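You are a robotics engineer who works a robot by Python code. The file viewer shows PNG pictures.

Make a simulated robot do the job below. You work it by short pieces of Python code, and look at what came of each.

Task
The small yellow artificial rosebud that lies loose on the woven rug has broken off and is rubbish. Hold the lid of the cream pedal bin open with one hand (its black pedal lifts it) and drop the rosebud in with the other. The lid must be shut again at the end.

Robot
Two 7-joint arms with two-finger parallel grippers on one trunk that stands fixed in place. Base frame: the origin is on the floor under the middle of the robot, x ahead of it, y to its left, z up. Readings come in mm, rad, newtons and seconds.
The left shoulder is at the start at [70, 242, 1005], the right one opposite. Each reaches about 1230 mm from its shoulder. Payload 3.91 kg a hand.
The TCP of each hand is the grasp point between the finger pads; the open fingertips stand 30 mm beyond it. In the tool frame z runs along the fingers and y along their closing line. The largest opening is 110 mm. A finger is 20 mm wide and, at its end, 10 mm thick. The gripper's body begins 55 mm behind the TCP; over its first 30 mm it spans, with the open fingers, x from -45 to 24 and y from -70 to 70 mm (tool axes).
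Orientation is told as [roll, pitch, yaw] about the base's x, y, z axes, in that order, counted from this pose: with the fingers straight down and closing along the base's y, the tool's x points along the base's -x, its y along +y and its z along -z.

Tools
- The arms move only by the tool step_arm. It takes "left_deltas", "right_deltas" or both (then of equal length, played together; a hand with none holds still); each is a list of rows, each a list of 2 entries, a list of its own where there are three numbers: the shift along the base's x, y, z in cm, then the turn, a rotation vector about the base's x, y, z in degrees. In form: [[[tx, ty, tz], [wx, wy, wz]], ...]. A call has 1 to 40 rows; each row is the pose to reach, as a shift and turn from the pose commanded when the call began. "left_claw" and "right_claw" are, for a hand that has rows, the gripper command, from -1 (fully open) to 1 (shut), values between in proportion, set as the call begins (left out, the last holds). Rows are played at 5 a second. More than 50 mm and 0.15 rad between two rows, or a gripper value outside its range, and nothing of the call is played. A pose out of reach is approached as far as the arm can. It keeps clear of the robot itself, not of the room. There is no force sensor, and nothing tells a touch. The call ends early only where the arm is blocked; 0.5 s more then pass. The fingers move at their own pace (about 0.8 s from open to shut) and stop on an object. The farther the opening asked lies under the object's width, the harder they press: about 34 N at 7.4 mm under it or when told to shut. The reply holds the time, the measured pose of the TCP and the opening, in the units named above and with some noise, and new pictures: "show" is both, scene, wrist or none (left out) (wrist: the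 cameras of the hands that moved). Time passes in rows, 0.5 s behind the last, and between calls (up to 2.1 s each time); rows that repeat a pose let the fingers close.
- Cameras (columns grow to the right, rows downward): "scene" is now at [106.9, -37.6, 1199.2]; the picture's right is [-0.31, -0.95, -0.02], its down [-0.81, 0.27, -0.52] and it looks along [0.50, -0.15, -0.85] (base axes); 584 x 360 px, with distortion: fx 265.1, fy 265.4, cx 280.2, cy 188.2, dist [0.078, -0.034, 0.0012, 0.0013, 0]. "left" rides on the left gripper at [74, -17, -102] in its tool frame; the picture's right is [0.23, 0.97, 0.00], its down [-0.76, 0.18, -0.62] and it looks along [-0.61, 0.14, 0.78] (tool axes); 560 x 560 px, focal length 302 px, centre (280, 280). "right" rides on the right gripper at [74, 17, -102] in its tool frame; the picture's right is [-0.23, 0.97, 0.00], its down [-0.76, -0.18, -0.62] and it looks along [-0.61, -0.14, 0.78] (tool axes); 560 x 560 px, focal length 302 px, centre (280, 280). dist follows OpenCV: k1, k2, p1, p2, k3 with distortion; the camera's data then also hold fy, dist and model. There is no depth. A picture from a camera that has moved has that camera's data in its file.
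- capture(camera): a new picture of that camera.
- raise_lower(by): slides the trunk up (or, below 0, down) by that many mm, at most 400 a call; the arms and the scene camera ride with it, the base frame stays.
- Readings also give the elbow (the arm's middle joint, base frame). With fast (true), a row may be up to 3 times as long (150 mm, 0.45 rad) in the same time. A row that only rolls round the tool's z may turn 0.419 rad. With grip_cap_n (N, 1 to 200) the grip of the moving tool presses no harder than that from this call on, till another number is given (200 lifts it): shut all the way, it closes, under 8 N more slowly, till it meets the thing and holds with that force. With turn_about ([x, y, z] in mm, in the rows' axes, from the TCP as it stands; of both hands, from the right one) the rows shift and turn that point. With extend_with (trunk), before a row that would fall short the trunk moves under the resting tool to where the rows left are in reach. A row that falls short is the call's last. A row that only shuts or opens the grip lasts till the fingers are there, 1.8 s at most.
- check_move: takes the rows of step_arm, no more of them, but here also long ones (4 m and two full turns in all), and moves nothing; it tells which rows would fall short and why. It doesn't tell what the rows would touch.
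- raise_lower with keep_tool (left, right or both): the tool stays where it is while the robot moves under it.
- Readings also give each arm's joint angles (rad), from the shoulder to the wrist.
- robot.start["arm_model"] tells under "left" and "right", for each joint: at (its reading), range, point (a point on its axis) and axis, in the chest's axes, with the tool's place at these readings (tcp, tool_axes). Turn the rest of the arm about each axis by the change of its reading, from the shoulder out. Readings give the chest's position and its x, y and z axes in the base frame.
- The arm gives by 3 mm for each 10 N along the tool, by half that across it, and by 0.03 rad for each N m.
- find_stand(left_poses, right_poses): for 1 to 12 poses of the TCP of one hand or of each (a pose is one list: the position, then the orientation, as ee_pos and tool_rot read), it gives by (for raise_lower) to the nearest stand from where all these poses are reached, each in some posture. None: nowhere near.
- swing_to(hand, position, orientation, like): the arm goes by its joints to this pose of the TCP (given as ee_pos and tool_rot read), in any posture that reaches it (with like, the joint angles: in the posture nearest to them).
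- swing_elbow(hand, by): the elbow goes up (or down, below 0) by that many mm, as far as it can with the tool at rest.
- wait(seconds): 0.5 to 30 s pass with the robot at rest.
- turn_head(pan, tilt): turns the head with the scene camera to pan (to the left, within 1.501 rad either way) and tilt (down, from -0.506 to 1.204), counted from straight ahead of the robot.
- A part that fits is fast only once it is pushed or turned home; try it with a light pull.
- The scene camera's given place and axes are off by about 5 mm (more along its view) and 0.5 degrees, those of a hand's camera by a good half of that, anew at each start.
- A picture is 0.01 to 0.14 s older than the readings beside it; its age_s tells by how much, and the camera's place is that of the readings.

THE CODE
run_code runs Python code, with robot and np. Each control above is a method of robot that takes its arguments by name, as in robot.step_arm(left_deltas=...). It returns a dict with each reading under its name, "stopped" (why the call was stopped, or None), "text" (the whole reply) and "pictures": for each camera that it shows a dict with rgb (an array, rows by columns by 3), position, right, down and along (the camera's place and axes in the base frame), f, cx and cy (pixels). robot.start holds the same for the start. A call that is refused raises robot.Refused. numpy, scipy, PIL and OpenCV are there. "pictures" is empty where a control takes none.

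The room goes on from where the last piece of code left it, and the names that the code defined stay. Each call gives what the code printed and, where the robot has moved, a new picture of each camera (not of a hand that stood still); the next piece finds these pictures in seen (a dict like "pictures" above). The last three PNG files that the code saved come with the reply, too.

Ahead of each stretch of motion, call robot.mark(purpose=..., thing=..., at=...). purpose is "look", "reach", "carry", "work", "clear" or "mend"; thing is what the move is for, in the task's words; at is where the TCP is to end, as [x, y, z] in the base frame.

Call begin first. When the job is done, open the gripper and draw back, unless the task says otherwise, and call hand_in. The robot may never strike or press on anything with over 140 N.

Request:
begin()

```text
The code runs in /workdir/runs/start0.
t: 0.0
left_ee_pos: [712.2, 92.3, 591.1]
left_tool_rot: [0.003, -0.003, 0.0]
left_opening: 110.0
left_joint angles: [1.091, 0.648, -1.396, 1.808, -1.957, 1.532, -2.009]
left_elbow: [476.8, 538.7, 801.1]
right_ee_pos: [539.4, -507.0, 675.7]
right_tool_rot: [0.004, -0.001, 0.003]
right_opening: 109.7
right_joint angles: [-0.632, 1.895, 0.169, 2.157, 1.525, -1.037, 0.728]
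right_elbow: [204.3, -752.3, 1124.4]
trunk travel left (down, up): [-450.0, 490.0]
chest position: [-8.1, -14.1, 1006.8]
chest axes: [[1.0, 0.0001, 0.0086], [-0.0002, 0.9999, 0.0142], [-0.0086, -0.0142, 0.9999]]
head pan, tilt: [-0.312, 1.026]
at 0 s; pictures: scene, right, left
```

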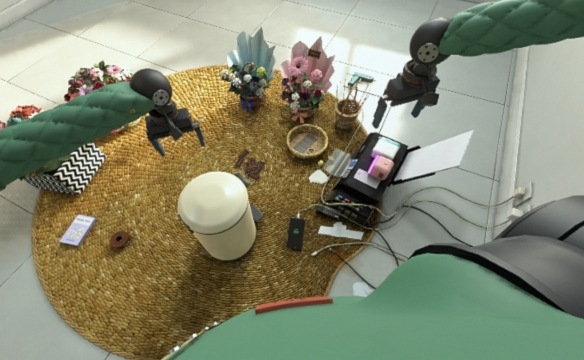

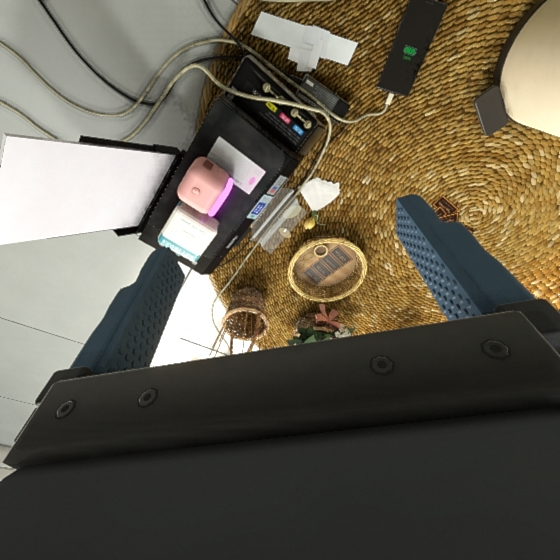

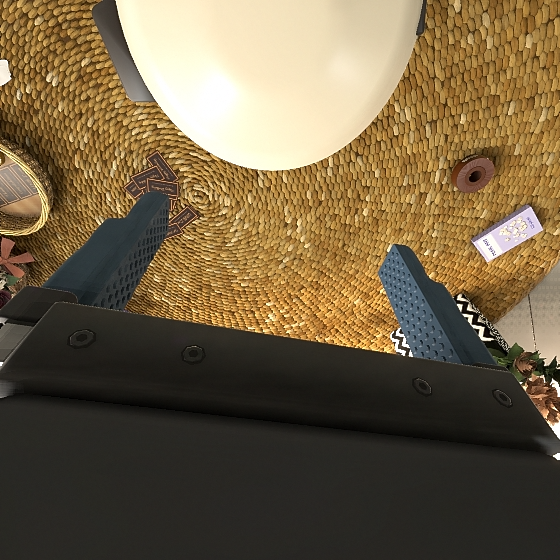

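```python
import cv2, json
from PIL import Image
S=robot.start
print(S.keys())
for k,v in S['pictures'].items():
    print(k,{a:b for a,b in v.items() if a!='rgb'})
print(S['arm_model'])
def crop(p,box,name,s=5):
    im=Image.fromarray(p['rgb']).crop(box); im=im.resize((im.width*s,im.height*s),Image.BICUBIC); im.save(name)
crop(S['pictures']['scene'],(160,110,390,280),'a.png',5)
crop(S['pictures']['right'],(260,150,380,280),'b.png',8)
crop(S['pictures']['right'],(400,0,560,160),'c.png',6)
```

```text
dict_keys(['stopped', 'text', 't', 'left_ee_pos', 'left_tool_rot', 'left_opening', 'left_joint angles', 'left_elbow', 'right_ee_pos', 'right_tool_rot', 'right_opening', 'right_joint angles', 'right_elbow', 'trunk travel left (down, up)', 'chest position', 'chest axes', 'head pan, tilt', 'pictures', 'arm_model'])
scene {'position': array([ 106.9,  -37.6, 1199.2]), 'right': array([-0.3066, -0.9517, -0.0161]), 'down': array([-0.8093,  0.2696, -0.5218]), 'along': array([ 0.501 , -0.147 , -0.8529]), 'f': 265.1, 'cx': 280.2, 'cy': 188.2, 'fy': 265.4, 'dist': array([ 0.078 , -0.034 ,  0.0012,  0.0013,  0.    ]), 'model': 'radial', 'age_s': 0.02}
right {'position': array([ 467.6, -490.9,  778.2]), 'right': array([0.2254, 0.9743, 0.0048]), 'down': array([ 0.7614, -0.1792,  0.6231]), 'along': array([ 0.6079, -0.1368, -0.7821]), 'f': 302.1, 'cx': 280.0, 'cy': 280.0, 'age_s': 0.041}
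left {'position': array([638.3,  74.7, 695.2]), 'right': array([-0.2269,  0.9739,  0.001 ]), 'down': array([0.7609, 0.1766, 0.6244]), 'along': array([ 0.6079,  0.1424, -0.7811]), 'f': 302.1, 'cx': 280.0, 'cy': 280.0, 'age_s': 0.042}
{'left': {'at': [1.09101, 0.64682, -1.39557, 1.80886, -1.95599, 1.53275, -2.00818], 'range': [[-1.15192, 2.96706], [-0.40143, 2.56563], [-2.56563, 2.56563], [0.03491, 2.51327], [-2.86234, 2.86234], [-2.00713, 2.00713], [-3.00197, 3.00197]], 'point': [[78.6, 170.1, -4.8], [78.6, 256.7, -6.1], [192.9, 353.6, -68.2], [482.1, 550.5, -217.3], [580.4, 420.4, -235.3], [723.9, 112.9, -242.0], [723.0, 111.4, -296.9]], 'axis': [[0.0001, -0.9999, 0.0142], [0.4691, 0.0126, 0.883], [-0.7047, -0.5974, 0.3829], [-0.3691, -0.1522, -0.9168], [-0.4227, 0.9061, 0.0197], [0.9058, 0.4231, -0.0251], [0.0149, 0.0273, 0.9995]], 'slides': [False, False, False, False, False, False, False], 'tcp': [721.0, 107.7, -431.9], 'tool_axes': [[-0.9999, 0.0004, 0.0149], [0.0, 0.9996, -0.0273], [-0.0149, -0.0273, -0.9995]]}, 'right': {'at': [-0.63111, 1.8949, 0.16895, 2.15758, 1.52507, -1.03707, 0.72833], 'range': [[-1.15192, 2.96706], [-0.40143, 2.56563], [-2.56563, 2.56563], [0.03491, 2.51327], [-2.86234, 2.86234], [-2.00713, 2.00713], [-3.00197, 3.00197]], 'point': [[78.6, -141.6, -0.4], [78.6, -228.3, 0.8], [109.5, -381.4, 44.4], [214.4, -737.1, 129.1], [339.5, -675.5, 42.8], [554.2, -484.7, -138.1], [553.3, -486.1, -193.1]], 'axis': [[0.0001, -0.9999, 0.0142], [-0.8022, 0.0084, 0.5969], [0.1903, -0.9442, 0.2689], [0.4229, 0.326, 0.8455], [0.6324, 0.5621, -0.533], [0.6677, -0.7444, 0.0071], [-0.0165, -0.0243, -0.9996]], 'slides': [False, False, False, False, False, False, False], 'tcp': [551.0, -489.4, -328.1], 'tool_axes': [[-0.9999, -0.0025, 0.0166], [-0.0029, 0.9997, -0.0243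], [-0.0165, -0.0243, -0.9996]]}}
at 0 s; pictures: a.png, b.png, c.png
```

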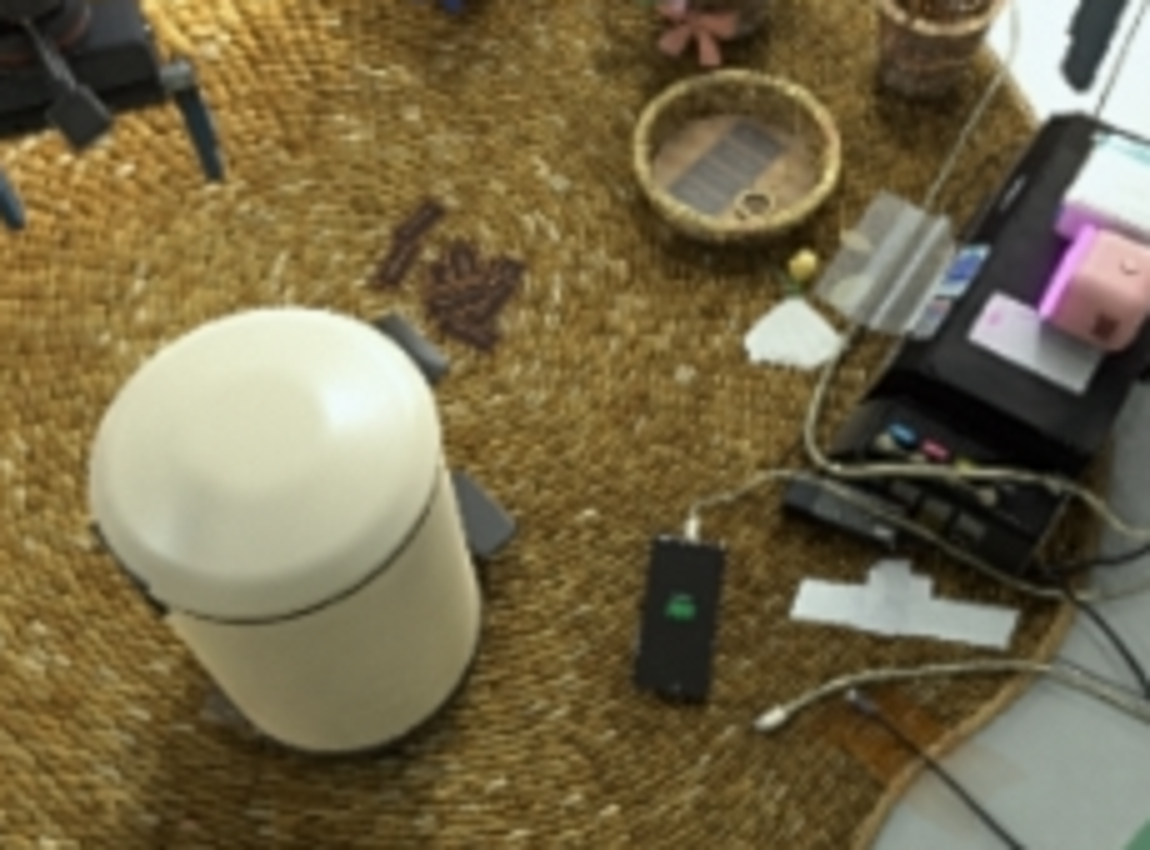

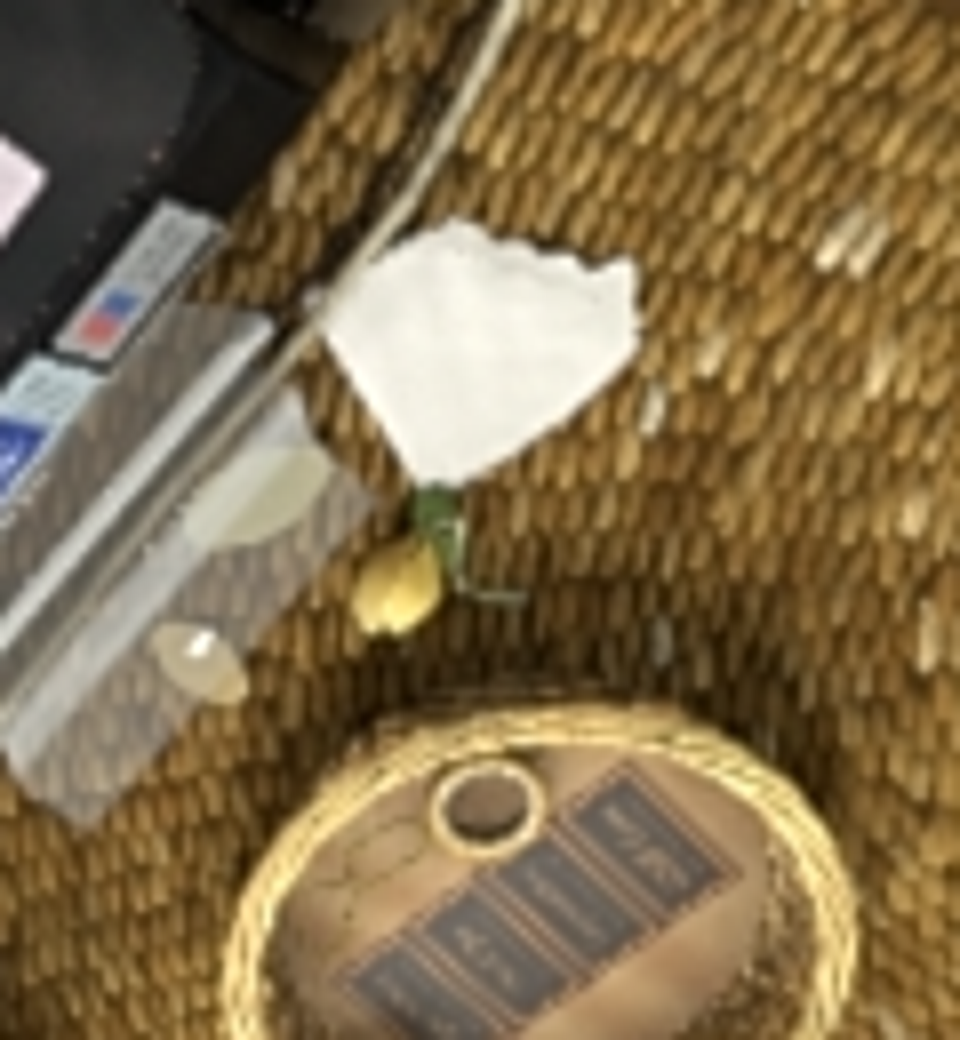

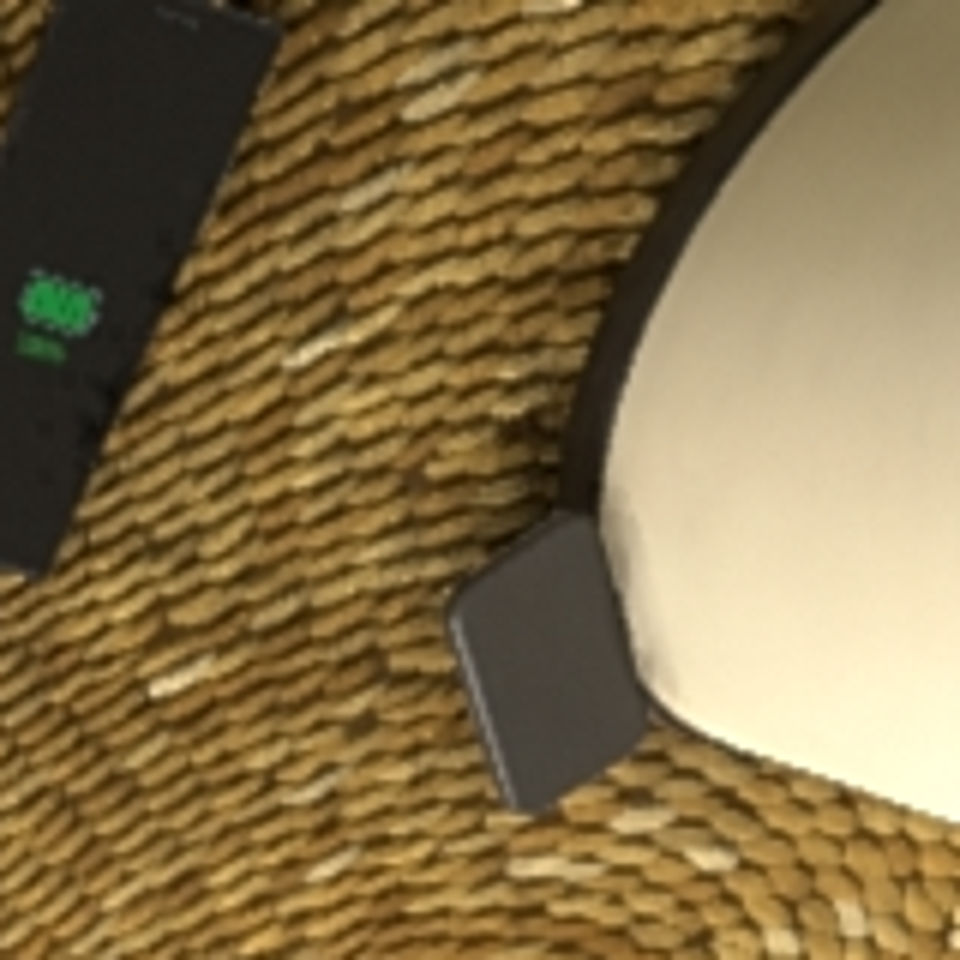

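```python
from scipy.spatial.transform import Rotation as Rot
def ray(p,u,v):
    if 'dist' in p:
        K=np.array([[p['f'],0,p['cx']],[0,p['fy'],p['cy']],[0,0,1]])
        x,y=cv2.undistortPoints(np.array([[[u,v]]],float),K,np.array(p['dist']))[0,0]
    else:
        x,y=(u-p['cx'])/p['f'],(v-p['cy'])/p['f']
    d=np.array(p['along'])+x*np.array(p['right'])+y*np.array(p['down'])
    return np.array(p['position'],float),d/np.linalg.norm(d)
def onz(p,u,v,z):
    o,d=ray(p,u,v); return o+d*(z-o[2])/d[2]
def tri(*obs):
    A=np.zeros((3,3));b=np.zeros(3);rs=[]
    for p,u,v in obs:
        o,d=ray(p,u,v);M=np.eye(3)-np.outer(d,d);A+=M;b+=M@o;rs.append((o,M))
    X=np.linalg.solve(A,b)
    return X.round(1),[round(float(np.linalg.norm(M@(X-o))),1) for o,M in rs]
def proj(p,X):
    X=np.atleast_2d(X)-np.array(p['position'])
    c=np.stack([X@np.array(p['right']),X@np.array(p['down']),X@np.array(p['along'])],1)
    if 'dist' in p:
        K=np.array([[p['f'],0,p['cx']],[0,p['fy'],p['cy']],[0,0,1]])
        return cv2.projectPoints(c,np.zeros(3),np.zeros(3),K,np.array(p['dist']))[0][:,0]
    return c[:,:2]/c[:,2:]*p['f']+[p['cx'],p['cy']]
P=S['pictures'];sc,rc,lc=P['scene'],P['right'],P['left']
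print('bud',tri((sc,160+803/5,110+265/5),(rc,260+397/8,150+590/8)))
print('paper tip',tri((sc,160+795/5,110+297/5),(rc,260+425/8,150+485/8)))
print('phone green',tri((sc,160+681/5,110+606/5),(rc,400+60/6,300/6)))
print('pedal near corner',tri((sc,160+515/5,110+527/5),(rc,400+447/6,607/6)))
print('pedal far corner',tri((sc,160+470/5,110+473/5),(rc,400+520/6,812/6)))
print('ribbon',tri((sc,120,240),(lc,475,175)))
for n,(u,v) in dict(a=(447,607),b=(520,812),c=(565,512),d=(650,720)).items():
    print(n,[onz(rc,400+u/6,v/6,z).round() for z in (20,40)])
crop(lc,(60,0,460,260),'a.png',3)
crop(sc,(170,160,270,270),'b.png',9)
crop(sc,(0,0,584,360),'c.png',3)
```

```text
bud (array([ 875. , -497.2,   31.6]), [1.2, 1.2])
paper tip (array([ 850.1, -480.9,   10.6]), [2.3, 2.3])
phone green (array([ 544.3, -239.1,   27.6]), [2.1, 2.1])
pedal near corner (array([ 661.1, -111.4,   49.9]), [1.8, 1.8])
pedal far corner (array([728.7, -83.8,  63.3]), [2.7, 2.7])
ribbon (array([768.8, 548.2,  23.3]), [4.0, 4.0])
a [array([667., -97.,  20.]), array([ 662., -107.,   40.])]
b [array([747., -58.,  20.]), array([740., -69.,  40.])]
c [array([646., -61.,  20.]), array([641., -72.,  40.])]
d [array([724., -16.,  20.]), array([717., -28.,  40.])]
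at 0 s; pictures: a.png, b.png, c.png
```

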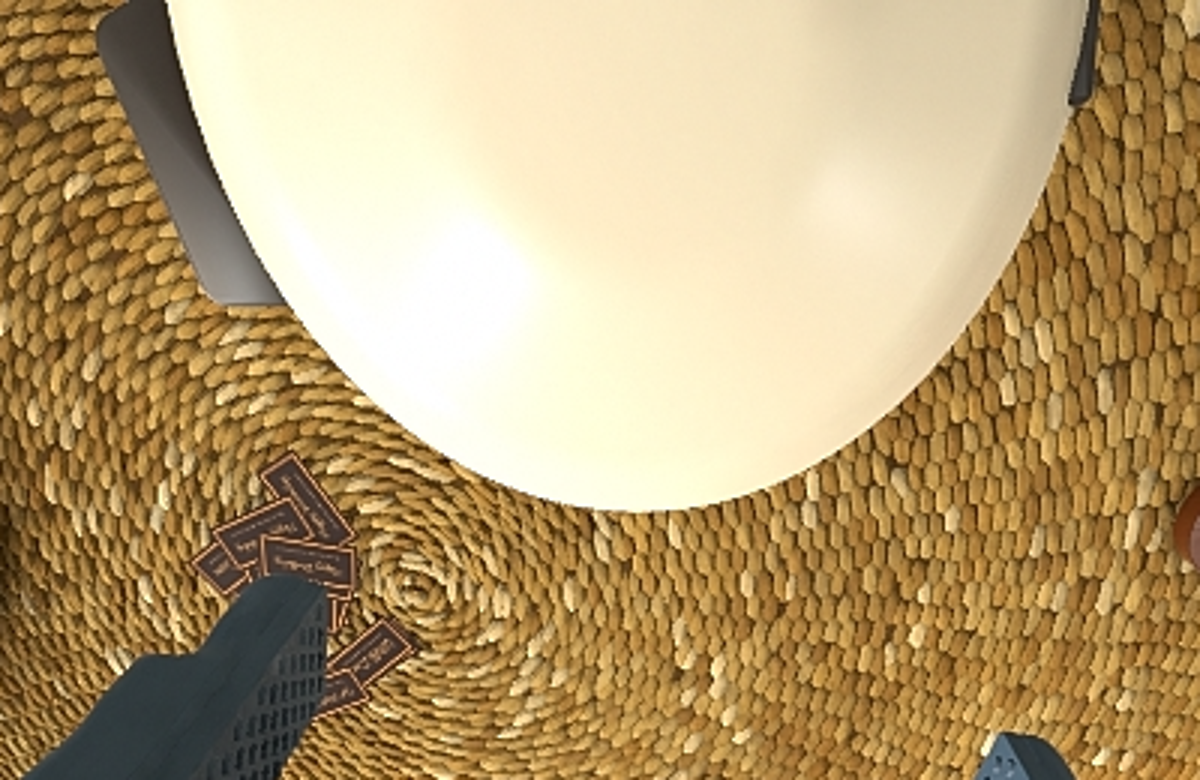

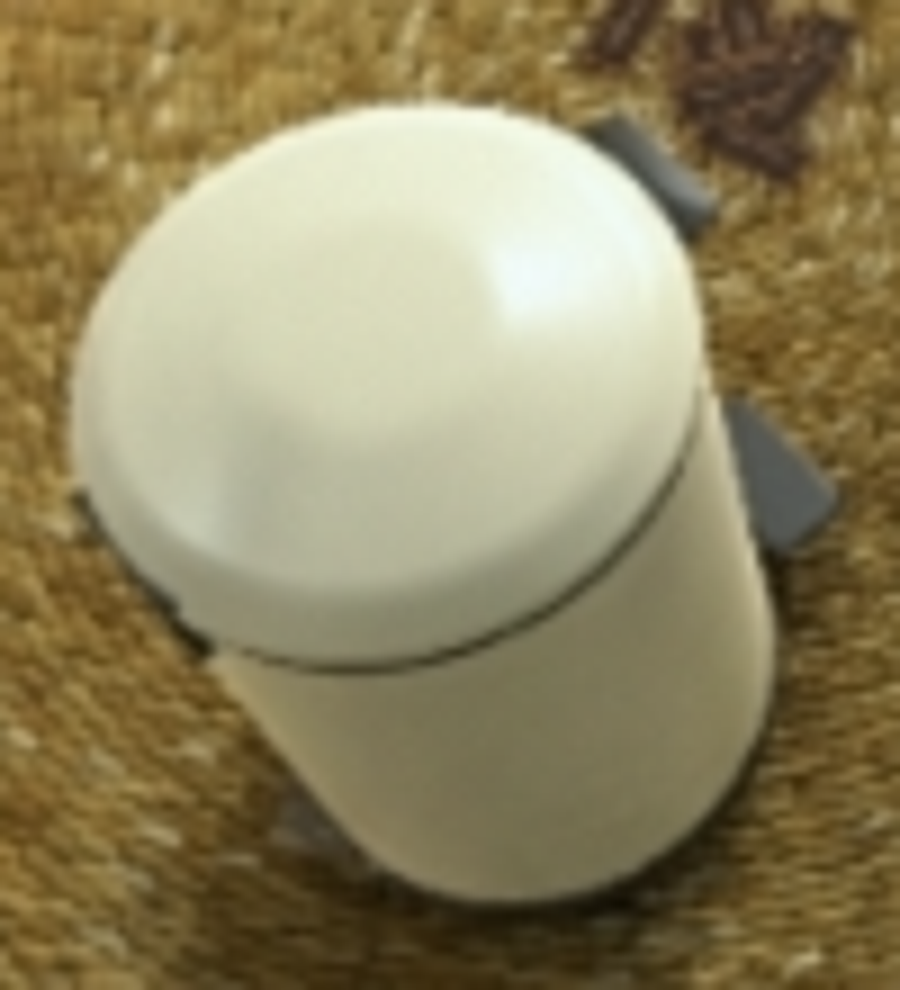

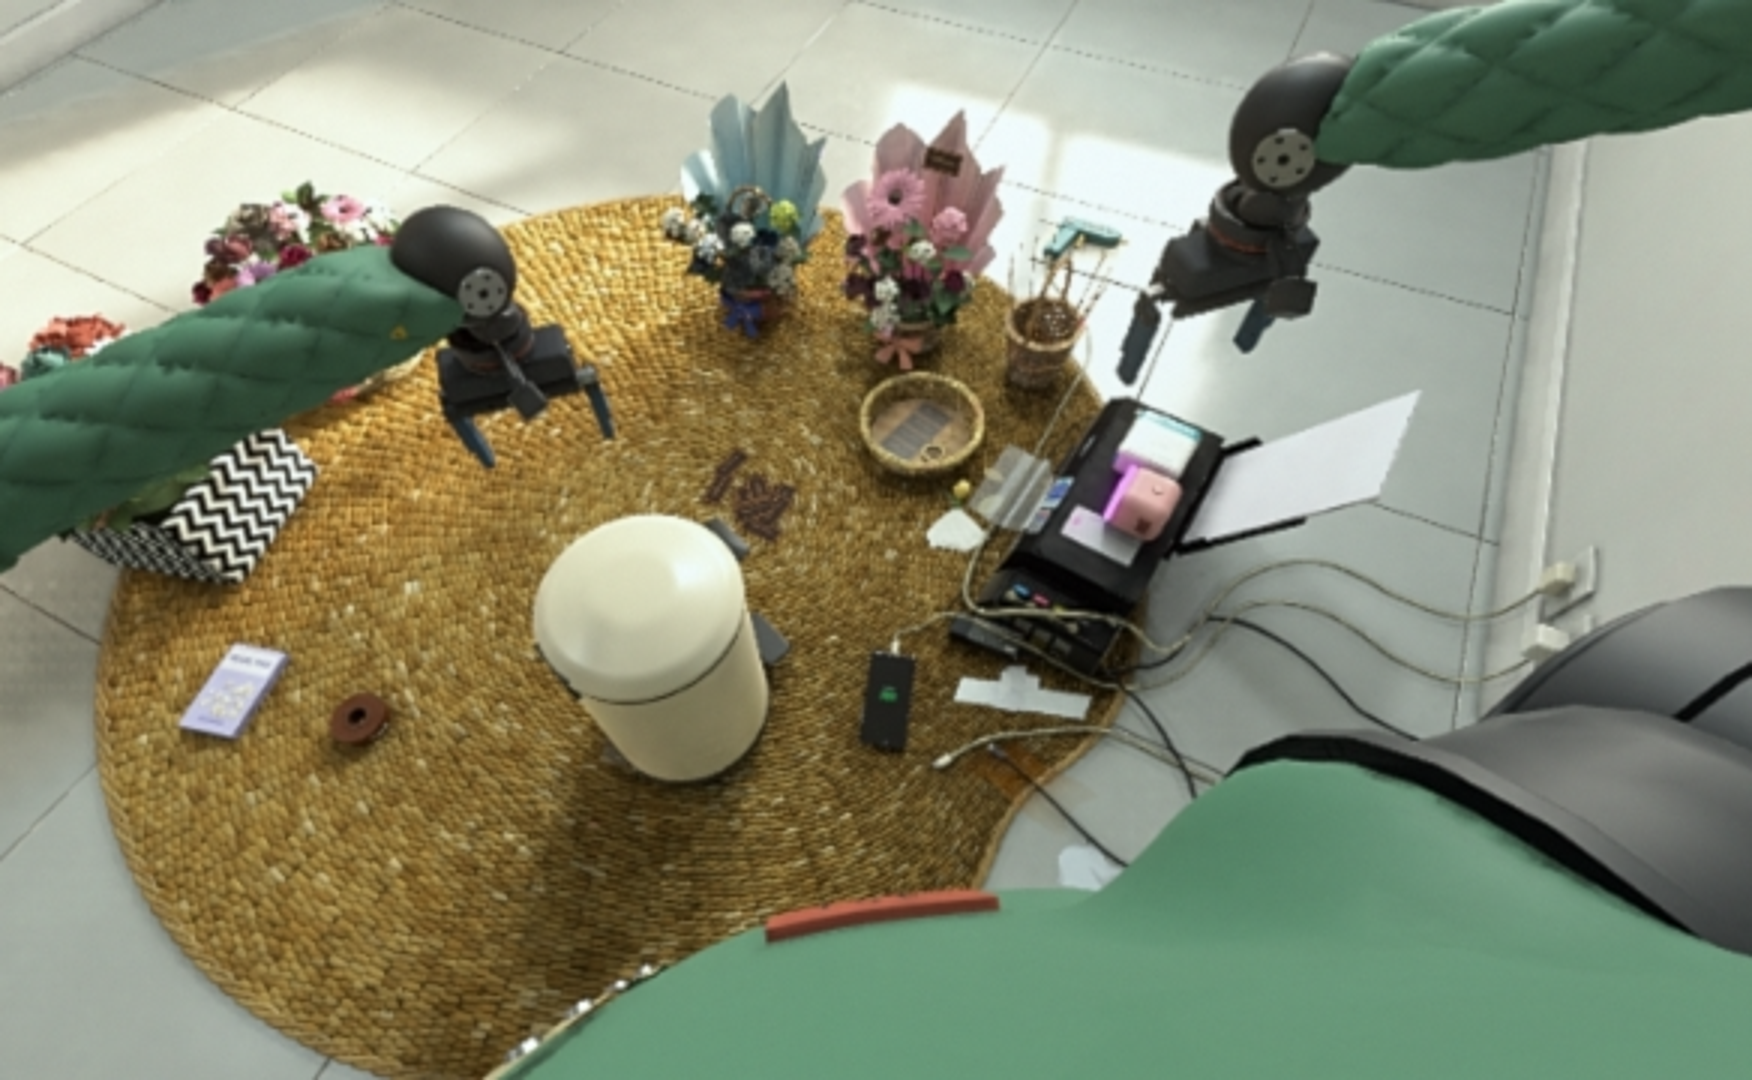

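```python
print('tab1',tri((sc,170+718/9,160+208/9),(lc,60+98/3,35/3)))
print('tab2',tri((sc,170+620/9,160+115/9),(lc,60+215/3,302/3)))
print('hinge',tri((sc,170+75/9,160+495/9),(lc,60+1085/3,100/3)))
from scipy.optimize import least_squares
seam=[(170+u/9,160+v/9) for u,v in [(230,652),(290,668),(360,672),(430,662),(500,636),(560,600),(620,548),(670,482),(697,415)]]
base_sc=[(170+u/9,160+v/9) for u,v in [(400,888),(460,905),(530,910),(600,895),(680,850),(740,780),(772,700)]]
base_rc=[(400+u/6,v/6) for u,v in [(558,500),(566,420),(590,340),(630,250),(690,150),(760,60),(810,10)]]
def fitc(pts):
    pts=np.array(pts)[:,:2]
    r=least_squares(lambda a:np.linalg.norm(pts-a[:2],axis=1)-a[2],[*pts.mean(0),100]);return r.x.round(1),np.abs(r.fun).max().round(1)
for z in (10,20,30):
    print(z,fitc([onz(sc,u,v,z) for u,v in base_sc]),fitc([onz(rc,u,v,z) for u,v in base_rc]),fitc([onz(sc,u,v,z) for u,v in base_sc]+[onz(rc,u,v,z) for u,v in base_rc]))
lid_l=[(60+u/3,v/3) for u,v in [(168,10),(200,140),(285,302),(400,425),(520,490),(645,512),(800,475),(930,380),(1030,220),(1085,50)]]
for z in (300,330,360,390,420):
    print(z,fitc([onz(sc,u,v,z) for u,v in seam]),fitc([onz(lc,u,v,z+10) for u,v in lid_l]))
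print('basket rim',[fitc([onz(sc,160+u/5,110+v/5,z) for u,v in [(635,155),(690,80),(770,75),(838,150),(790,220),(715,240),(655,205)]]) for z in (40,60,80)])
print('basket rim r',[fitc([onz(rc,u,v,z) for u,v in [(288,271),(300,247),(327,238),(355,245),(367,266),(354,292),(324,302),(297,292)]]) for z in (40,60,80)])
```

```text
tab1 (array([656.6, -80.3, 360.8]), [0.3, 0.3])
tab2 (array([715.6, -52.7, 361.5]), [0.3, 0.3])
hinge (array([607.3, 189.7, 362.7]), [2.1, 2.1])
10 (array([636.8,  64.2, 126.4]), np.float64(1.0)) (array([623.8,  64. , 124.2]), np.float64(0.4)) (array([628.6,  60.3, 121.3]), np.float64(4.6))
20 (array([632.3,  63.4, 125.4]), np.float64(1.0)) (array([621.8,  56.8, 122.6]), np.float64(0.4)) (array([629.5,  58.6, 125. ]), np.float64(5.2))
30 (array([627.8,  62.5, 124.3]), np.float64(1.0)) (array([619.8,  49.6, 120.9]), np.float64(0.4)) (array([630.8,  57.1, 129.1]), np.float64(8.3))
300 (array([659.3,  71. , 134.4]), np.float64(0.7)) (array([625.6,  62.9, 146.3]), np.float64(1.8))
330 (array([640.8,  67.4, 129.9]), np.float64(0.7)) (array([626.6,  63.8, 134.9]), np.float64(1.7))
360 (array([622.4,  63.8, 125.4]), np.float64(0.7)) (array([627.6,  64.7, 123.5]), np.float64(1.5))
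390 (array([604. ,  60.1, 120.9]), np.float64(0.7)) (array([628.6,  65.6, 112.1]), np.float64(1.4))
420 (array([585.6,  56.5, 116.4]), np.float64(0.6)) (array([629.6,  66.6, 100.7]), np.float64(1.2))
basket rim [(array([1046.4, -481.9,  121.1]), np.float64(10.0)), (array([1030.2, -474.2,  119. ]), np.float64(9.8)), (array([1014. , -466.6,  116.9]), np.float64(9.7))]
basket rim r [(array([1045.1, -472.7,  122. ]), np.float64(4.2)), (array([1029.5, -473.2,  118.7]), np.float64(4.1)), (array([1013.8, -473.6,  115.4]), np.float64(4.0))]
at 0 s; pictures: none, as the robot has not moved
```

```python
print('tray near corner',tri((sc,160+815/5,110+293/5),(rc,260+375/8,150+495/8)))
print('tray far corner',tri((sc,160+885/5,110+193/5),(rc,260+85/8,150+830/8)))
print('tray near back',tri((sc,160+905/5,110+340/5),(rc,260+190/8,150+305/8)))
print('printer far front top',tri((sc,160+1055/5,110+118/5),(rc,208,274)))
print('pink top',tri((sc,160+1128/5,110+268/5),(rc,197,187)))
print('paper tray corner',tri((sc,1420/3,392/3),(rc,0,245)),tri((sc,1380/3,497/3),(rc,5,134)))
print('stick basket',tri((sc,1045/3,322/3),(rc,246,322)))
for n,(u,v) in dict(headtip=(378,630),headbase=(425,545),leaf0=(435,490),leaf1=(450,560),bend=(462,595),end=(525,598),hl=(352,595),hr=(440,595)).items():
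    print(n,onz(rc,260+u/8,150+v/8,25).round())
AM=S['arm_model']
def chest(r): return np.array(r['chest position'],float),np.array(r['chest axes'],float).T
def fk(side,q,ch):
    m=AM[side];R=np.eye(3);t=np.zeros(3);pts=[];axs=[]
    for i in range(7):
        p=R@np.array(m['point'][i])+t;a=R@np.array(m['axis'][i]);a/=np.linalg.norm(a)
        pts.append(p);axs.append(a)
        Ri=Rot.from_rotvec(a*(q[i]-m['at'][i])).as_matrix()
        R=Ri@R;t=Ri@(t-p)+p
    tcp=R@np.array(m['tcp'])+t;Rt=R@np.array(m['tool_axes']).T
    c,C=ch
    return C@tcp+c,C@Rt,np.array(pts)@C.T+c,np.array(axs)@C.T
R0=np.diag([-1.,1,-1])
def rpy2R(r): return Rot.from_euler('xyz',r).as_matrix()@R0
def R2rpy(R): return Rot.from_matrix(R@R0.T).as_euler('xyz')
for s in ('left','right'):
    p,R,pts,_=fk(s,S[s+'_joint angles'],chest(S));print(p.round(1),R2rpy(R).round(3),pts.round())
print(robot.find_stand(right_poses=[[875,-497,45,0,0,0]]))
crop(rc,(120,120,400,380),'a.png',4)
```

```text
tray near corner (array([ 842.3, -498.6,   22.6]), [0.8, 0.8])
tray far corner (array([ 951.6, -628.7,   18.4]), [1.6, 1.6])
tray near back (array([ 740.6, -544.7,   63.3]), [6.1, 6.1])
printer far front top (array([ 925.3, -800.9,  103.2]), [0.4, 0.4])
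pink top (array([ 640.1, -680.5,  244.6]), [2.5, 2.5])
paper tray corner (array([  638.9, -1055.3,   311.5]), [6.9, 6.9]) (array([ 480.9, -849.9,  361.8]), [0.2, 0.2])
stick basket (array([1097.1, -737.8,  151.1]), [6.6, 6.6])
headtip [ 891. -507.   25.]
headbase [ 862. -485.   25.]
leaf0 [ 843. -479.   25.]
leaf1 [ 870. -478.   25.]
bend [ 884. -476.   25.]
end [ 890. -455.   25.]
hl [ 876. -513.   25.]
hr [ 883. -483.   25.]
[717.2 100.9 582.2] [-0.012  0.005  0.001] [[  71.  156. 1005.]
 [  71.  243. 1005.]
 [ 185.  341.  945.]
 [ 475.  540.  802.]
 [ 574.  410.  782.]
 [ 718.  103.  772.]
 [ 718.  103.  717.]]
[ 545.8 -499.   676.1] [-0.01   0.009  0.003] [[  71. -156. 1005.]
 [  71. -242. 1005.]
 [ 101. -396. 1047.]
 [ 205. -753. 1127.]
 [ 331. -690. 1043.]
 [ 547. -497.  866.]
 [ 547. -498.  811.]]
{'stopped': None, 'text': 'by: -400.0', 'by': -400.0, 'pictures': {}}
at 0 s; pictures: scene, a.png
```

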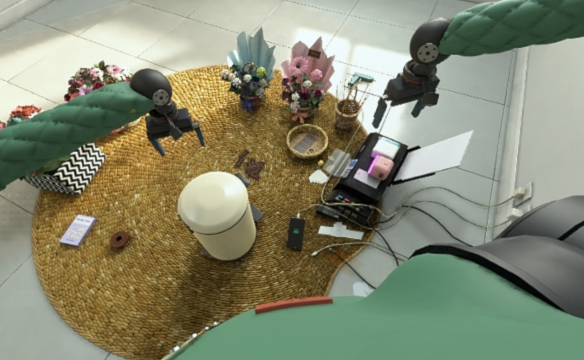

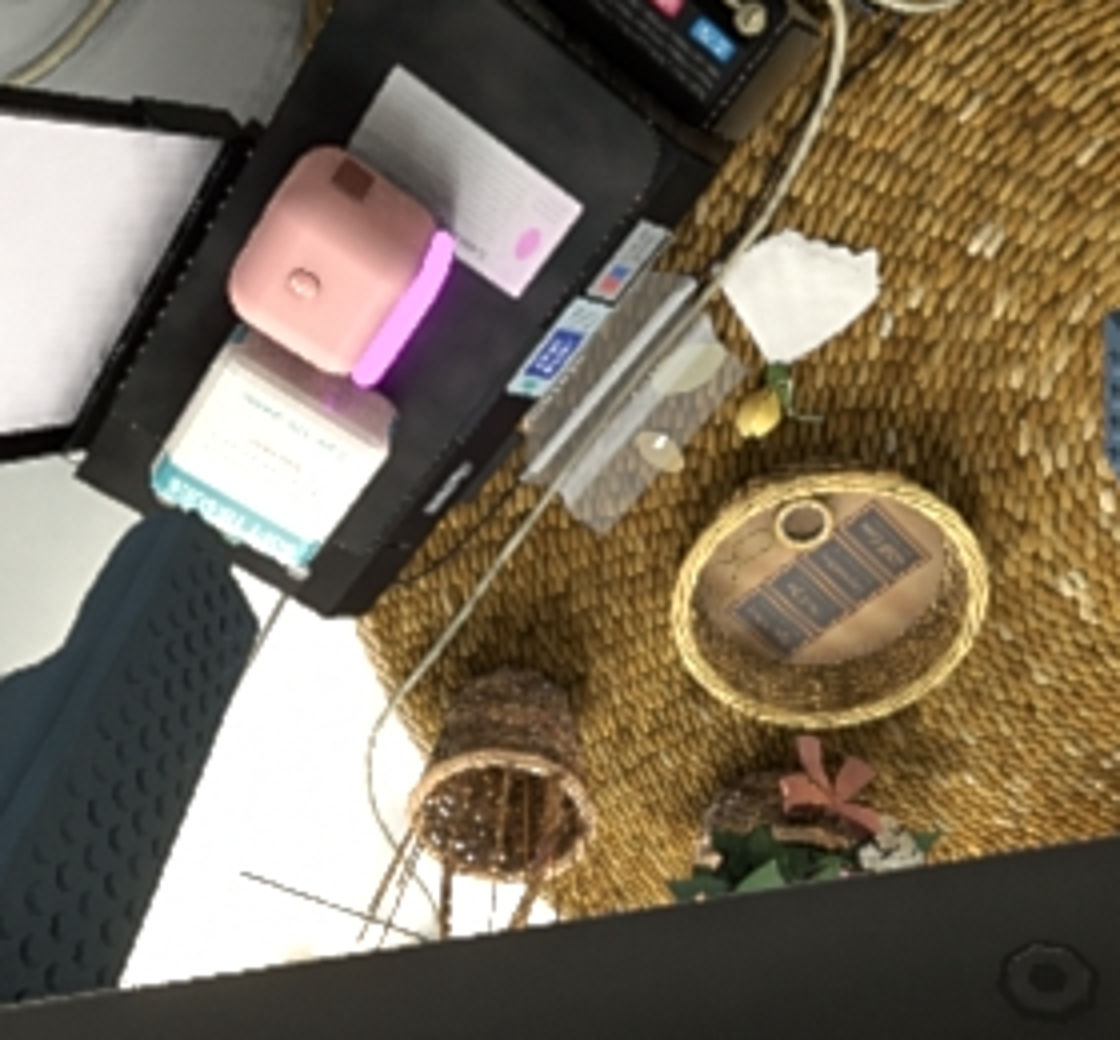

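```python
BC=np.array([628.,62.]);BR=126.
nrm=np.array([0.42,-0.9075,0]);tan=np.array([-0.9075,-0.42,0]);Z=np.array([0,0,1.])
CH0=chest(S)
OFF={s:np.array(S[s+'_ee_pos'])-fk(s,S[s+'_joint angles'],CH0)[0] for s in ('left','right')}
def chz(dz): return (CH0[0]+[0,0,dz],CH0[1])
def ik(side,p,R,q0,ch,elbow=None,w=0.3):
    rg=np.array(AM[side]['range']);lo,hi=rg[:,0]+0.06,rg[:,1]-0.06
    q0=np.clip(q0,lo+1e-4,hi-1e-4)
    def f(q):
        t,Rt,pts,_=fk(side,q,ch)
        e=[t+OFF[side]-p,300*Rot.from_matrix(Rt@R.T).as_rotvec()]
        e.append(w*(q-q0) if elbow is None else 0.01*(pts[3]-elbow))
        return np.concatenate(e)
    r=least_squares(f,q0,bounds=(lo,hi));return r.x,np.linalg.norm(r.fun[:6])
def dbin(X,top=405):
    X=np.atleast_2d(X);dr=np.linalg.norm(X[:,:2]-BC,axis=1)-BR;dz=X[:,2]-top
    return np.where((dr<0)&(dz<0),np.maximum(dr,dz),np.hypot(np.maximum(dr,0),np.maximum(dz,0)))
HG=np.array([*BC,360.])-nrm*131
def lidpts(amax=100):
    out=[]
    for a in np.radians(np.arange(0,amax+1,10)):
        e1=nrm*np.cos(a)+Z*np.sin(a);e3=-nrm*np.sin(a)+Z*np.cos(a)
        for r,h in ((126,0),(120,25),(70,42),(0,48)):
            for b in np.radians(np.arange(0,360,15)): out.append(HG+e1*(131+r*np.cos(b))+tan*r*np.sin(b)+e3*h)
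        for s in (-33,0,33): out.append(HG+e1*275+tan*s)
    return np.array(out)
from scipy.spatial import cKDTree
LID=cKDTree(lidpts())
def body(side,q,ch,open_=20):
    t,R,pts,_=fk(side,q,ch);t=t+OFF[side];pts=pts+OFF[side]
    sp=[]
    for s in np.linspace(0,1,14): sp.append([*(pts[1]*(1-s)+pts[3]*s),70])
    for s in np.linspace(0,1,16): sp.append([*(pts[3]*(1-s)+pts[5]*s),65-18*s])
    sp.append([*pts[6],42])
    cy=-17 if side=='left' else 17
    H=[[x,y,z,0] for x in (-45,24) for y in (-80,-40,0,40,80) for z in (-55,-85,-110)]+[[74,cy,-102,28]]
    for h in H: sp.append([*(t+R@np.array(h[:3])),h[3]])
    return np.array(sp)
def clear(side,q,ch,lid=True):
    b=body(side,q,ch);d=dbin(b[:,:3])-b[:,3]
    return dict(arm=d[:31].min().round(),hand=d[31:].min().round(),lid=(LID.query(b[:,:3])[0]-b[:,3]).min().round(),floor=(b[:,2]-b[:,3]).min().round())
def toolR(u,xhint):
    z=-np.array(u,float)/np.linalg.norm(u);x=xhint-z*(xhint@z);x/=np.linalg.norm(x);return np.stack([x,np.cross(z,x),z],1)
tip=np.array([*BC,30.])+nrm*152
qL0=np.array(S['left_joint angles']);qR0=np.array(S['right_joint angles'])
for dz in (-100,-200,-300,-400):
  for a,b in ((0.45,0.3),(0.45,0.5),(0.45,0.65)):
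    u=a*nrm+b*tan+np.sqrt(1-a*a-b*b)*Z;R=toolR(u,nrm);p=tip+u*30
    for nm,el in (('up',[450,-100,900]),('in',[100,-400,500])):
        q,e=ik('left',p,R,np.array([0.8,0.,0,1,0,0,0]),chz(dz),np.array(el))
        print(dz,a,b,nm,round(e,1),q.round(2),fk('left',q,chz(dz))[2][3].round(),{k:float(v) for k,v in clear('left',q,chz(dz)).items()})
for pit in (0,-0.2,-0.35,-0.5):
    print(pit,robot.find_stand(right_poses=[[872,-497,40,0,pit,-0.5]])['by'])
```

```text
-100 0.45 0.3 up 0.1 [ 0.44 -0.34 -0.4   0.56  2.49  1.38 -0.32] [319.  48. 464.] {'arm': 10.0, 'hand': 24.0, 'lid': 15.0, 'floor': 64.0}
-100 0.45 0.3 in 0.0 [ 0.44 -0.34 -0.4   0.56  2.49  1.38 -0.32] [318.  48. 464.] {'arm': 10.0, 'hand': 24.0, 'lid': 15.0, 'floor': 64.0}
-100 0.45 0.5 up 0.1 [ 0.41 -0.34 -0.48  0.55  2.3   1.34 -0.09] [300.  46. 455.] {'arm': 37.0, 'hand': 25.0, 'lid': 45.0, 'floor': 39.0}
-100 0.45 0.5 in 0.0 [ 0.4  -0.34 -0.48  0.55  2.3   1.34 -0.09] [299.  46. 455.] {'arm': 37.0, 'hand': 25.0, 'lid': 45.0, 'floor': 39.0}
-100 0.45 0.65 up 0.1 [ 0.54 -0.27 -1.21  0.44  2.8   1.43  0.28] [345.  68. 472.] {'arm': 31.0, 'hand': 25.0, 'lid': 35.0, 'floor': 16.0}
-100 0.45 0.65 in 0.0 [ 0.43 -0.34 -0.64  0.44  2.22  1.35  0.17] [308.  41. 461.] {'arm': 54.0, 'hand': 25.0, 'lid': 60.0, 'floor': 16.0}
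-200 0.45 0.3 up 0.1 [ 0.3  -0.34 -0.36  0.97  2.41  1.59 -0.52] [255.  49. 333.] {'arm': 23.0, 'hand': 24.0, 'lid': 66.0, 'floor': 64.0}
-200 0.45 0.3 in 0.0 [ 0.3  -0.34 -0.36  0.97  2.41  1.59 -0.52] [255.  49. 333.] {'arm': 23.0, 'hand': 24.0, 'lid': 66.0, 'floor': 64.0}
-200 0.45 0.5 up 0.1 [ 0.25 -0.34 -0.41  0.98  2.21  1.5  -0.35] [229.  48. 325.] {'arm': 52.0, 'hand': 25.0, 'lid': 99.0, 'floor': 39.0}
-200 0.45 0.5 in 0.0 [ 0.25 -0.34 -0.41  0.98  2.2   1.5  -0.35] [229.  48. 325.] {'arm': 52.0, 'hand': 25.0, 'lid': 99.0, 'floor': 39.0}
-200 0.45 0.65 up 0.1 [ 0.23 -0.34 -0.45  0.94  2.02  1.44 -0.16] [217.  47. 321.] {'arm': 74.0, 'hand': 25.0, 'lid': 127.0, 'floor': 16.0}
-200 0.45 0.65 in 0.0 [ 0.23 -0.34 -0.45  0.94  2.02  1.44 -0.16] [217.  47. 321.] {'arm': 74.0, 'hand': 25.0, 'lid': 127.0, 'floor': 16.0}
-300 0.45 0.3 up 0.1 [ 0.27 -0.34 -0.39  1.22  2.39  1.77 -0.65] [236.  48. 227.] {'arm': 26.0, 'hand': 24.0, 'lid': 106.0, 'floor': 64.0}
-300 0.45 0.3 in 0.0 [ 0.27 -0.34 -0.39  1.22  2.39  1.77 -0.65] [236.  48. 227.] {'arm': 26.0, 'hand': 24.0, 'lid': 106.0, 'floor': 64.0}
-300 0.45 0.5 up 0.1 [ 0.21 -0.34 -0.44  1.24  2.19  1.64 -0.51] [206.  47. 218.] {'arm': 57.0, 'hand': 25.0, 'lid': 137.0, 'floor': 39.0}
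-300 0.45 0.5 in 0.0 [ 0.21 -0.34 -0.44  1.24  2.19  1.64 -0.51] [206.  47. 218.] {'arm': 57.0, 'hand': 25.0, 'lid': 137.0, 'floor': 39.0}
-300 0.45 0.65 up 0.1 [ 0.17 -0.34 -0.47  1.22  2.01  1.55 -0.36] [187.  46. 214.] {'arm': 79.0, 'hand': 25.0, 'lid': 168.0, 'floor': 16.0}
-300 0.45 0.65 in 0.0 [ 0.17 -0.34 -0.47  1.22  2.01  1.55 -0.36] [187.  46. 214.] {'arm': 79.0, 'hand': 25.0, 'lid': 168.0, 'floor': 16.0}
-400 0.45 0.3 up 0.1 [ 0.28 -0.34 -0.43  1.4   2.38  1.93 -0.75] [242.  47. 129.] {'arm': 25.0, 'hand': 24.0, 'lid': 130.0, 'floor': 64.0}
-400 0.45 0.3 in 0.0 [ 0.28 -0.34 -0.43  1.4   2.38  1.93 -0.75] [242.  47. 129.] {'arm': 25.0, 'hand': 24.0, 'lid': 130.0, 'floor': 64.0}
-400 0.45 0.5 up 0.1 [ 0.21 -0.34 -0.48  1.42  2.19  1.79 -0.65] [209.  46. 120.] {'arm': 56.0, 'hand': 25.0, 'lid': 162.0, 'floor': 39.0}
-400 0.45 0.5 in 0.0 [ 0.21 -0.34 -0.48  1.42  2.19  1.79 -0.65] [209.  46. 120.] {'arm': 56.0, 'hand': 25.0, 'lid': 162.0, 'floor': 39.0}
-400 0.45 0.65 up 0.1 [ 0.16 -0.34 -0.51  1.42  2.01  1.67 -0.52] [184.  45. 114.] {'arm': 80.0, 'hand': 25.0, 'lid': 176.0, 'floor': 16.0}
-400 0.45 0.65 in 0.0 [ 0.16 -0.34 -0.51  1.42  2.01  1.67 -0.52] [184.  45. 113.] {'arm': 80.0, 'hand': 25.0, 'lid': 176.0, 'floor': 16.0}
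0 -400.0
-0.2 -400.0
-0.35 -400.0
-0.5 -400.0
at 0 s; pictures: scene
```

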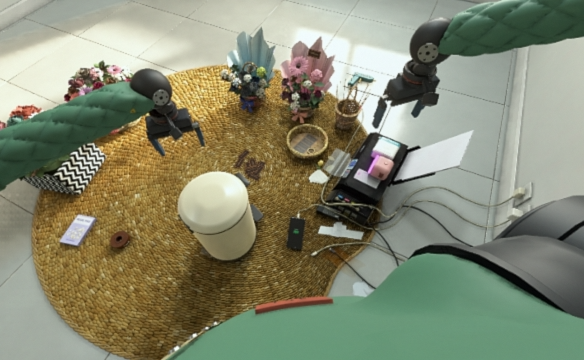

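```python
rng=np.random.default_rng(0)
def swivel(side,q,ch):
    pts=fk(side,q,ch)[2];s,e,w=pts[1],pts[3],pts[5];a=(w-s)/np.linalg.norm(w-s)
    up=Z-a*(a@Z);up/=np.linalg.norm(up);lf=np.cross(up,a);v=e-s
    return np.degrees(np.arctan2(v@lf,v@up))
def family(side,p,R,ch,n=60):
    rg=np.array(AM[side]['range']);out=[]
    for i in range(n):
        q,e=ik(side,p,R,rng.uniform(rg[:,0],rg[:,1]),ch,w=0.05)
        if e<1.5: out.append((swivel(side,q,ch),q))
    return sorted(out,key=lambda a:a[0])
a,b=0.45,0.5
u=a*nrm+b*tan+np.sqrt(1-a*a-b*b)*Z;R=toolR(u,nrm);p=tip+u*30
for dz in (-100,-250,-400):
    last=-999
    for sw,q in family('left',p,R,chz(dz),70):
        if sw-last<8: continue
        last=sw
        print(dz,round(sw),q.round(2),fk('left',q,chz(dz))[2][3].round(),{k:float(v) for k,v in clear('left',q,chz(dz)).items()})
print(robot.find_stand(left_poses=[[*p,*R2rpy(R)]]))
```

```text
-100 -173 [ 0.41 -0.34 -0.48  0.55  2.3   1.34 -0.09] [299.  46. 455.] {'arm': 37.0, 'hand': 25.0, 'lid': 45.0, 'floor': 39.0}
-100 60 [ 0.9  -0.3  -2.51  0.55 -1.95  1.25  0.43] [452.  60. 567.] {'arm': -22.0, 'hand': 25.0, 'lid': -21.0, 'floor': 39.0}
-100 72 [ 0.87 -0.26 -2.31  0.55 -2.14  1.3   0.41] [447.  76. 552.] {'arm': -30.0, 'hand': 25.0, 'lid': -28.0, 'floor': 39.0}
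-100 82 [ 0.83 -0.23 -2.16  0.55 -2.3   1.34  0.37] [439.  87. 539.] {'arm': -32.0, 'hand': 25.0, 'lid': -28.0, 'floor': 39.0}
-100 90 [ 0.8  -0.22 -2.03  0.55 -2.43  1.37  0.35] [431.  94. 529.] {'arm': -32.0, 'hand': 25.0, 'lid': -29.0, 'floor': 39.0}
-100 101 [ 0.75 -0.2  -1.85  0.55 -2.6   1.4   0.3 ] [419. 101. 515.] {'arm': -28.0, 'hand': 25.0, 'lid': -27.0, 'floor': 39.0}
-100 114 [ 0.69 -0.19 -1.65  0.55 -2.8   1.43  0.24] [403. 106. 499.] {'arm': -21.0, 'hand': 25.0, 'lid': -20.0, 'floor': 39.0}
-100 123 [ 0.65 -0.19 -1.51  0.55  0.19 -1.44 -2.94] [389. 106. 488.] {'arm': -15.0, 'hand': 25.0, 'lid': -14.0, 'floor': 39.0}
-100 156 [ 0.5  -0.24 -0.98  0.55  2.8   1.43  0.04] [339.  87. 461.] {'arm': 11.0, 'hand': 25.0, 'lid': 15.0, 'floor': 39.0}
-100 173 [ 0.44 -0.29 -0.7   0.55  2.52  1.39 -0.04] [315.  66. 455.] {'arm': 26.0, 'hand': 25.0, 'lid': 32.0, 'floor': 39.0}
-250 -168 [ 0.23 -0.32 -0.47  1.12  2.25  1.6  -0.42] [221.  59. 268.] {'arm': 50.0, 'hand': 25.0, 'lid': 118.0, 'floor': 39.0}
-250 52 [ 1.27 -0.22 -2.51  1.12 -1.83  1.35  0.65] [561. 103. 572.] {'arm': -62.0, 'hand': 25.0, 'lid': -54.0, 'floor': 39.0}
-250 62 [ 1.21 -0.16 -2.37  1.12 -1.97  1.44  0.62] [558. 133. 545.] {'arm': -76.0, 'hand': 25.0, 'lid': -55.0, 'floor': 39.0}
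-250 71 [ 1.16 -0.1  -2.25  1.12 -2.09  1.51  0.58] [551. 159. 518.] {'arm': -90.0, 'hand': 25.0, 'lid': -56.0, 'floor': 39.0}
-250 80 [ 1.09 -0.06 -2.11  1.12 -2.23  1.59  0.53] [538. 181. 489.] {'arm': -99.0, 'hand': 25.0, 'lid': -58.0, 'floor': 39.0}
-250 96 [ 0.96  0.   -1.87  1.12 -2.47  1.7   0.42] [506. 209. 435.] {'arm': -105.0, 'hand': 25.0, 'lid': -60.0, 'floor': 39.0}
-250 104 [ 0.89  0.02 -1.75  1.12  0.54 -1.74 -2.78] [486. 217. 408.] {'arm': -95.0, 'hand': 25.0, 'lid': -53.0, 'floor': 39.0}
-250 114 [ 0.8   0.03 -1.61  1.12 -2.75  1.78  0.28] [460. 222. 378.] {'arm': -81.0, 'hand': 25.0, 'lid': -34.0, 'floor': 39.0}
-250 157 [ 0.44 -0.08 -0.96  1.12  2.8   1.79 -0.14] [319. 170. 279.] {'arm': -7.0, 'hand': 25.0, 'lid': 72.0, 'floor': 39.0}
-250 166 [ 0.38 -0.13 -0.83  1.12 -0.49 -1.76  2.92] [290. 146. 269.] {'arm': 9.0, 'hand': 25.0, 'lid': 86.0, 'floor': 39.0}
-250 178 [ 0.31 -0.21 -0.67  1.12 -0.67 -1.7   2.82] [256. 110. 264.] {'arm': 29.0, 'hand': 25.0, 'lid': 102.0, 'floor': 39.0}
-400 -179 [ 0.28 -0.23 -0.62  1.42 -0.78 -1.89  2.59] [244.  97. 113.] {'arm': 36.0, 'hand': 25.0, 'lid': 157.0, 'floor': 39.0}
-400 -167 [ 0.21 -0.34 -0.48  1.42  2.19  1.79 -0.65] [209.  46. 120.] {'arm': 56.0, 'hand': 25.0, 'lid': 162.0, 'floor': 39.0}
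-400 43 [ 1.57 -0.22 -2.51  1.42 -1.66  1.35  0.72] [594. 104. 577.] {'arm': -59.0, 'hand': 25.0, 'lid': -64.0, 'floor': 39.0}
-400 58 [ 1.46 -0.1  -2.32  1.42 -1.85  1.52  0.69] [600. 163. 522.] {'arm': -88.0, 'hand': 25.0, 'lid': -60.0, 'floor': 39.0}
-400 82 [ 1.25  0.05 -2.01  1.42  0.98 -1.77 -2.57] [580. 234. 421.] {'arm': -134.0, 'hand': 25.0, 'lid': -63.0, 'floor': 39.0}
-400 99 [ 1.07  0.1  -1.75  1.42  0.71 -1.93 -2.71] [542. 263. 338.] {'arm': -131.0, 'hand': 25.0, 'lid': -24.0, 'floor': 39.0}
-400 175 [ 0.33 -0.18 -0.7   1.42 -0.67 -1.95  2.65] [267. 125. 114.] {'arm': 22.0, 'hand': 25.0, 'lid': 152.0, 'floor': 39.0}
{'stopped': None, 'text': 'by: -400.0', 'by': -400.0, 'pictures': {}}
at 0 s; pictures: scene
```

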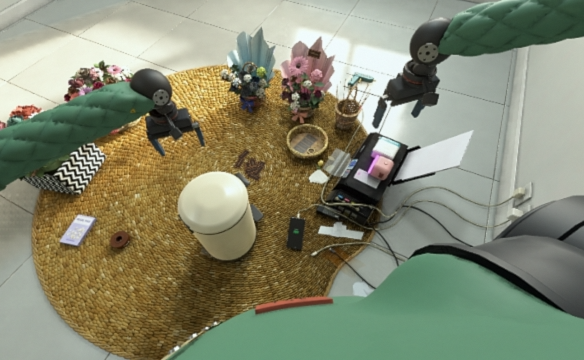

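```python
from scipy.optimize import minimize
def body(side,q,ch):
    t,R,pts,_=fk(side,q,ch);t=t+OFF[side];pts=pts+OFF[side]
    sp=[]
    for s in np.linspace(0,1,14): sp.append([*(pts[1]*(1-s)+pts[3]*s),65])
    for s in np.linspace(0,1,16): sp.append([*(pts[3]*(1-s)+pts[5]*s),60-22*s if s<1 else 47])
    sp.append([*pts[6],42])
    cy=-17 if side=='left' else 17
    H=[[x,y,z,0] for x in (-45,24) for y in (-75,-40,0,40,75) for z in (-55,-85,-110)]+[[74,cy,-102,28]]
    for h in H: sp.append([*(t+R@np.array(h[:3])),h[3]])
    return np.array(sp)
tip=np.array([*BC,25.])+nrm*154+tan*15
rgL=np.array(AM['left']['range'])
def opt(q0,dz0,q5rng,q4min,q2min=-0.33):
    def parts(x):
        q=x[:7];ch=chz(x[7]*100);t,R,pts,_=fk('left',q,ch);b=body('left',q,ch)
        return t+OFF['left']+R[:,2]*30,R,b
    def ineq(x):
        tp,R,b=parts(x);d=dbin(b[:,:3])-b[:,3];m=x[8]*10
        return np.concatenate([d[:31]-m,d[31:]-25,LID.query(b[:31,:3])[0]-b[:31,3]-m,b[31:,2]-b[31:,3]-35])/10
    bd=[(lo+0.1,hi-0.1) for lo,hi in rgL]+[(-4.5,1),(-20,30)]
    bd[1]=(q2min,2);bd[4]=q5rng;bd[3]=(q4min,2.4)
    r=minimize(lambda x:-x[8],[*q0,dz0/100,0],method='SLSQP',bounds=bd,constraints=[dict(type='eq',fun=lambda x:(parts(x)[0]-tip)/10),dict(type='ineq',fun=ineq)],options=dict(maxiter=150))
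    q=r.x[:7];dz=r.x[7]*100;tp,R,b=parts(r.x);u=-R[:,2]
    print(r.success,'dz',round(dz),q.round(2),'elb',fk('left',q,chz(dz))[2][3].round(),'sw',round(swivel('left',q,chz(dz))),'u',np.round([u@nrm,u@tan,u[2]],2),'x',R[:,0].round(2),{k:float(v) for k,v in clear('left',q,chz(dz)).items()})
    return q,dz,R
sols=[]
for q4 in (0.25,0.4,0.55):
    for q7 in (0.3,-1,-2.5):
        sols.append(opt([0.7,-0.2,-1.65,0.5,-2.6,1.4,q7],-100,(-2.75,0),q4))
r=robot.check_move(left_deltas=[[[-5,-25,-20],[0,0,0]]]);print(r)
```

```text
True dz -62 [ 0.64 -0.33 -2.04  0.28 -2.75  1.24 -0.28] elb [355.  36. 531.] sw 96 u [0.34 0.7  0.63] x [ 0.01 -0.72 -0.69] {'arm': 53.0, 'hand': 25.0, 'lid': 53.0, 'floor': 35.0}
True dz -62 [ 0.64 -0.33 -2.04  0.28 -2.75  1.24 -0.28] elb [355.  36. 531.] sw 96 u [0.34 0.7  0.63] x [ 0.01 -0.72 -0.69] {'arm': 53.0, 'hand': 25.0, 'lid': 53.0, 'floor': 35.0}
True dz -39 [ 0.63 -0.32 -1.83  0.25 -2.75  1.12 -2.71] elb [360.  41. 554.] sw 106 u [0.33 0.56 0.76] x [-0.66  0.73  0.19] {'arm': 36.0, 'hand': 25.0, 'lid': 36.0, 'floor': 35.0}
True dz -70 [ 0.67 -0.28 -2.04  0.4  -2.75  1.3  -0.26] elb [375.  61. 525.] sw 95 u [0.34 0.7  0.63] x [ 0.01 -0.72 -0.69] {'arm': 36.0, 'hand': 25.0, 'lid': 37.0, 'floor': 35.0}
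True dz -70 [ 0.67 -0.28 -2.04  0.4  -2.75  1.3  -0.26] elb [375.  61. 525.] sw 95 u [0.34 0.7  0.63] x [ 0.01 -0.72 -0.69] {'arm': 36.0, 'hand': 25.0, 'lid': 37.0, 'floor': 35.0}
True dz -49 [ 0.66 -0.25 -1.83  0.4  -2.75  1.2  -2.68] elb [378.  75. 543.] sw 105 u [0.33 0.56 0.76] x [-0.66  0.73  0.19] {'arm': 17.0, 'hand': 25.0, 'lid': 17.0, 'floor': 35.0}
True dz -87 [ 0.71 -0.22 -2.02  0.55 -2.75  1.37 -0.23] elb [398.  91. 514.] sw 95 u [0.34 0.7  0.63] x [ 0.01 -0.72 -0.69] {'arm': 14.0, 'hand': 25.0, 'lid': 14.0, 'floor': 35.0}
True dz -87 [ 0.71 -0.22 -2.02  0.55 -2.75  1.37 -0.23] elb [398.  91. 514.] sw 95 u [0.34 0.7  0.63] x [ 0.01 -0.72 -0.69] {'arm': 14.0, 'hand': 25.0, 'lid': 14.0, 'floor': 35.0}
True dz -66 [ 0.69 -0.19 -1.83  0.55 -2.75  1.27 -2.66] elb [396. 108. 527.] sw 105 u [0.33 0.56 0.76] x [-0.66  0.73  0.19] {'arm': -2.0, 'hand': 25.0, 'lid': 0.0, 'floor': 35.0}
{'stopped': None, 'text': 'every row is in reach', 'every row is in reach': '', 'pictures': {}}
at 0 s; pictures: scene
```

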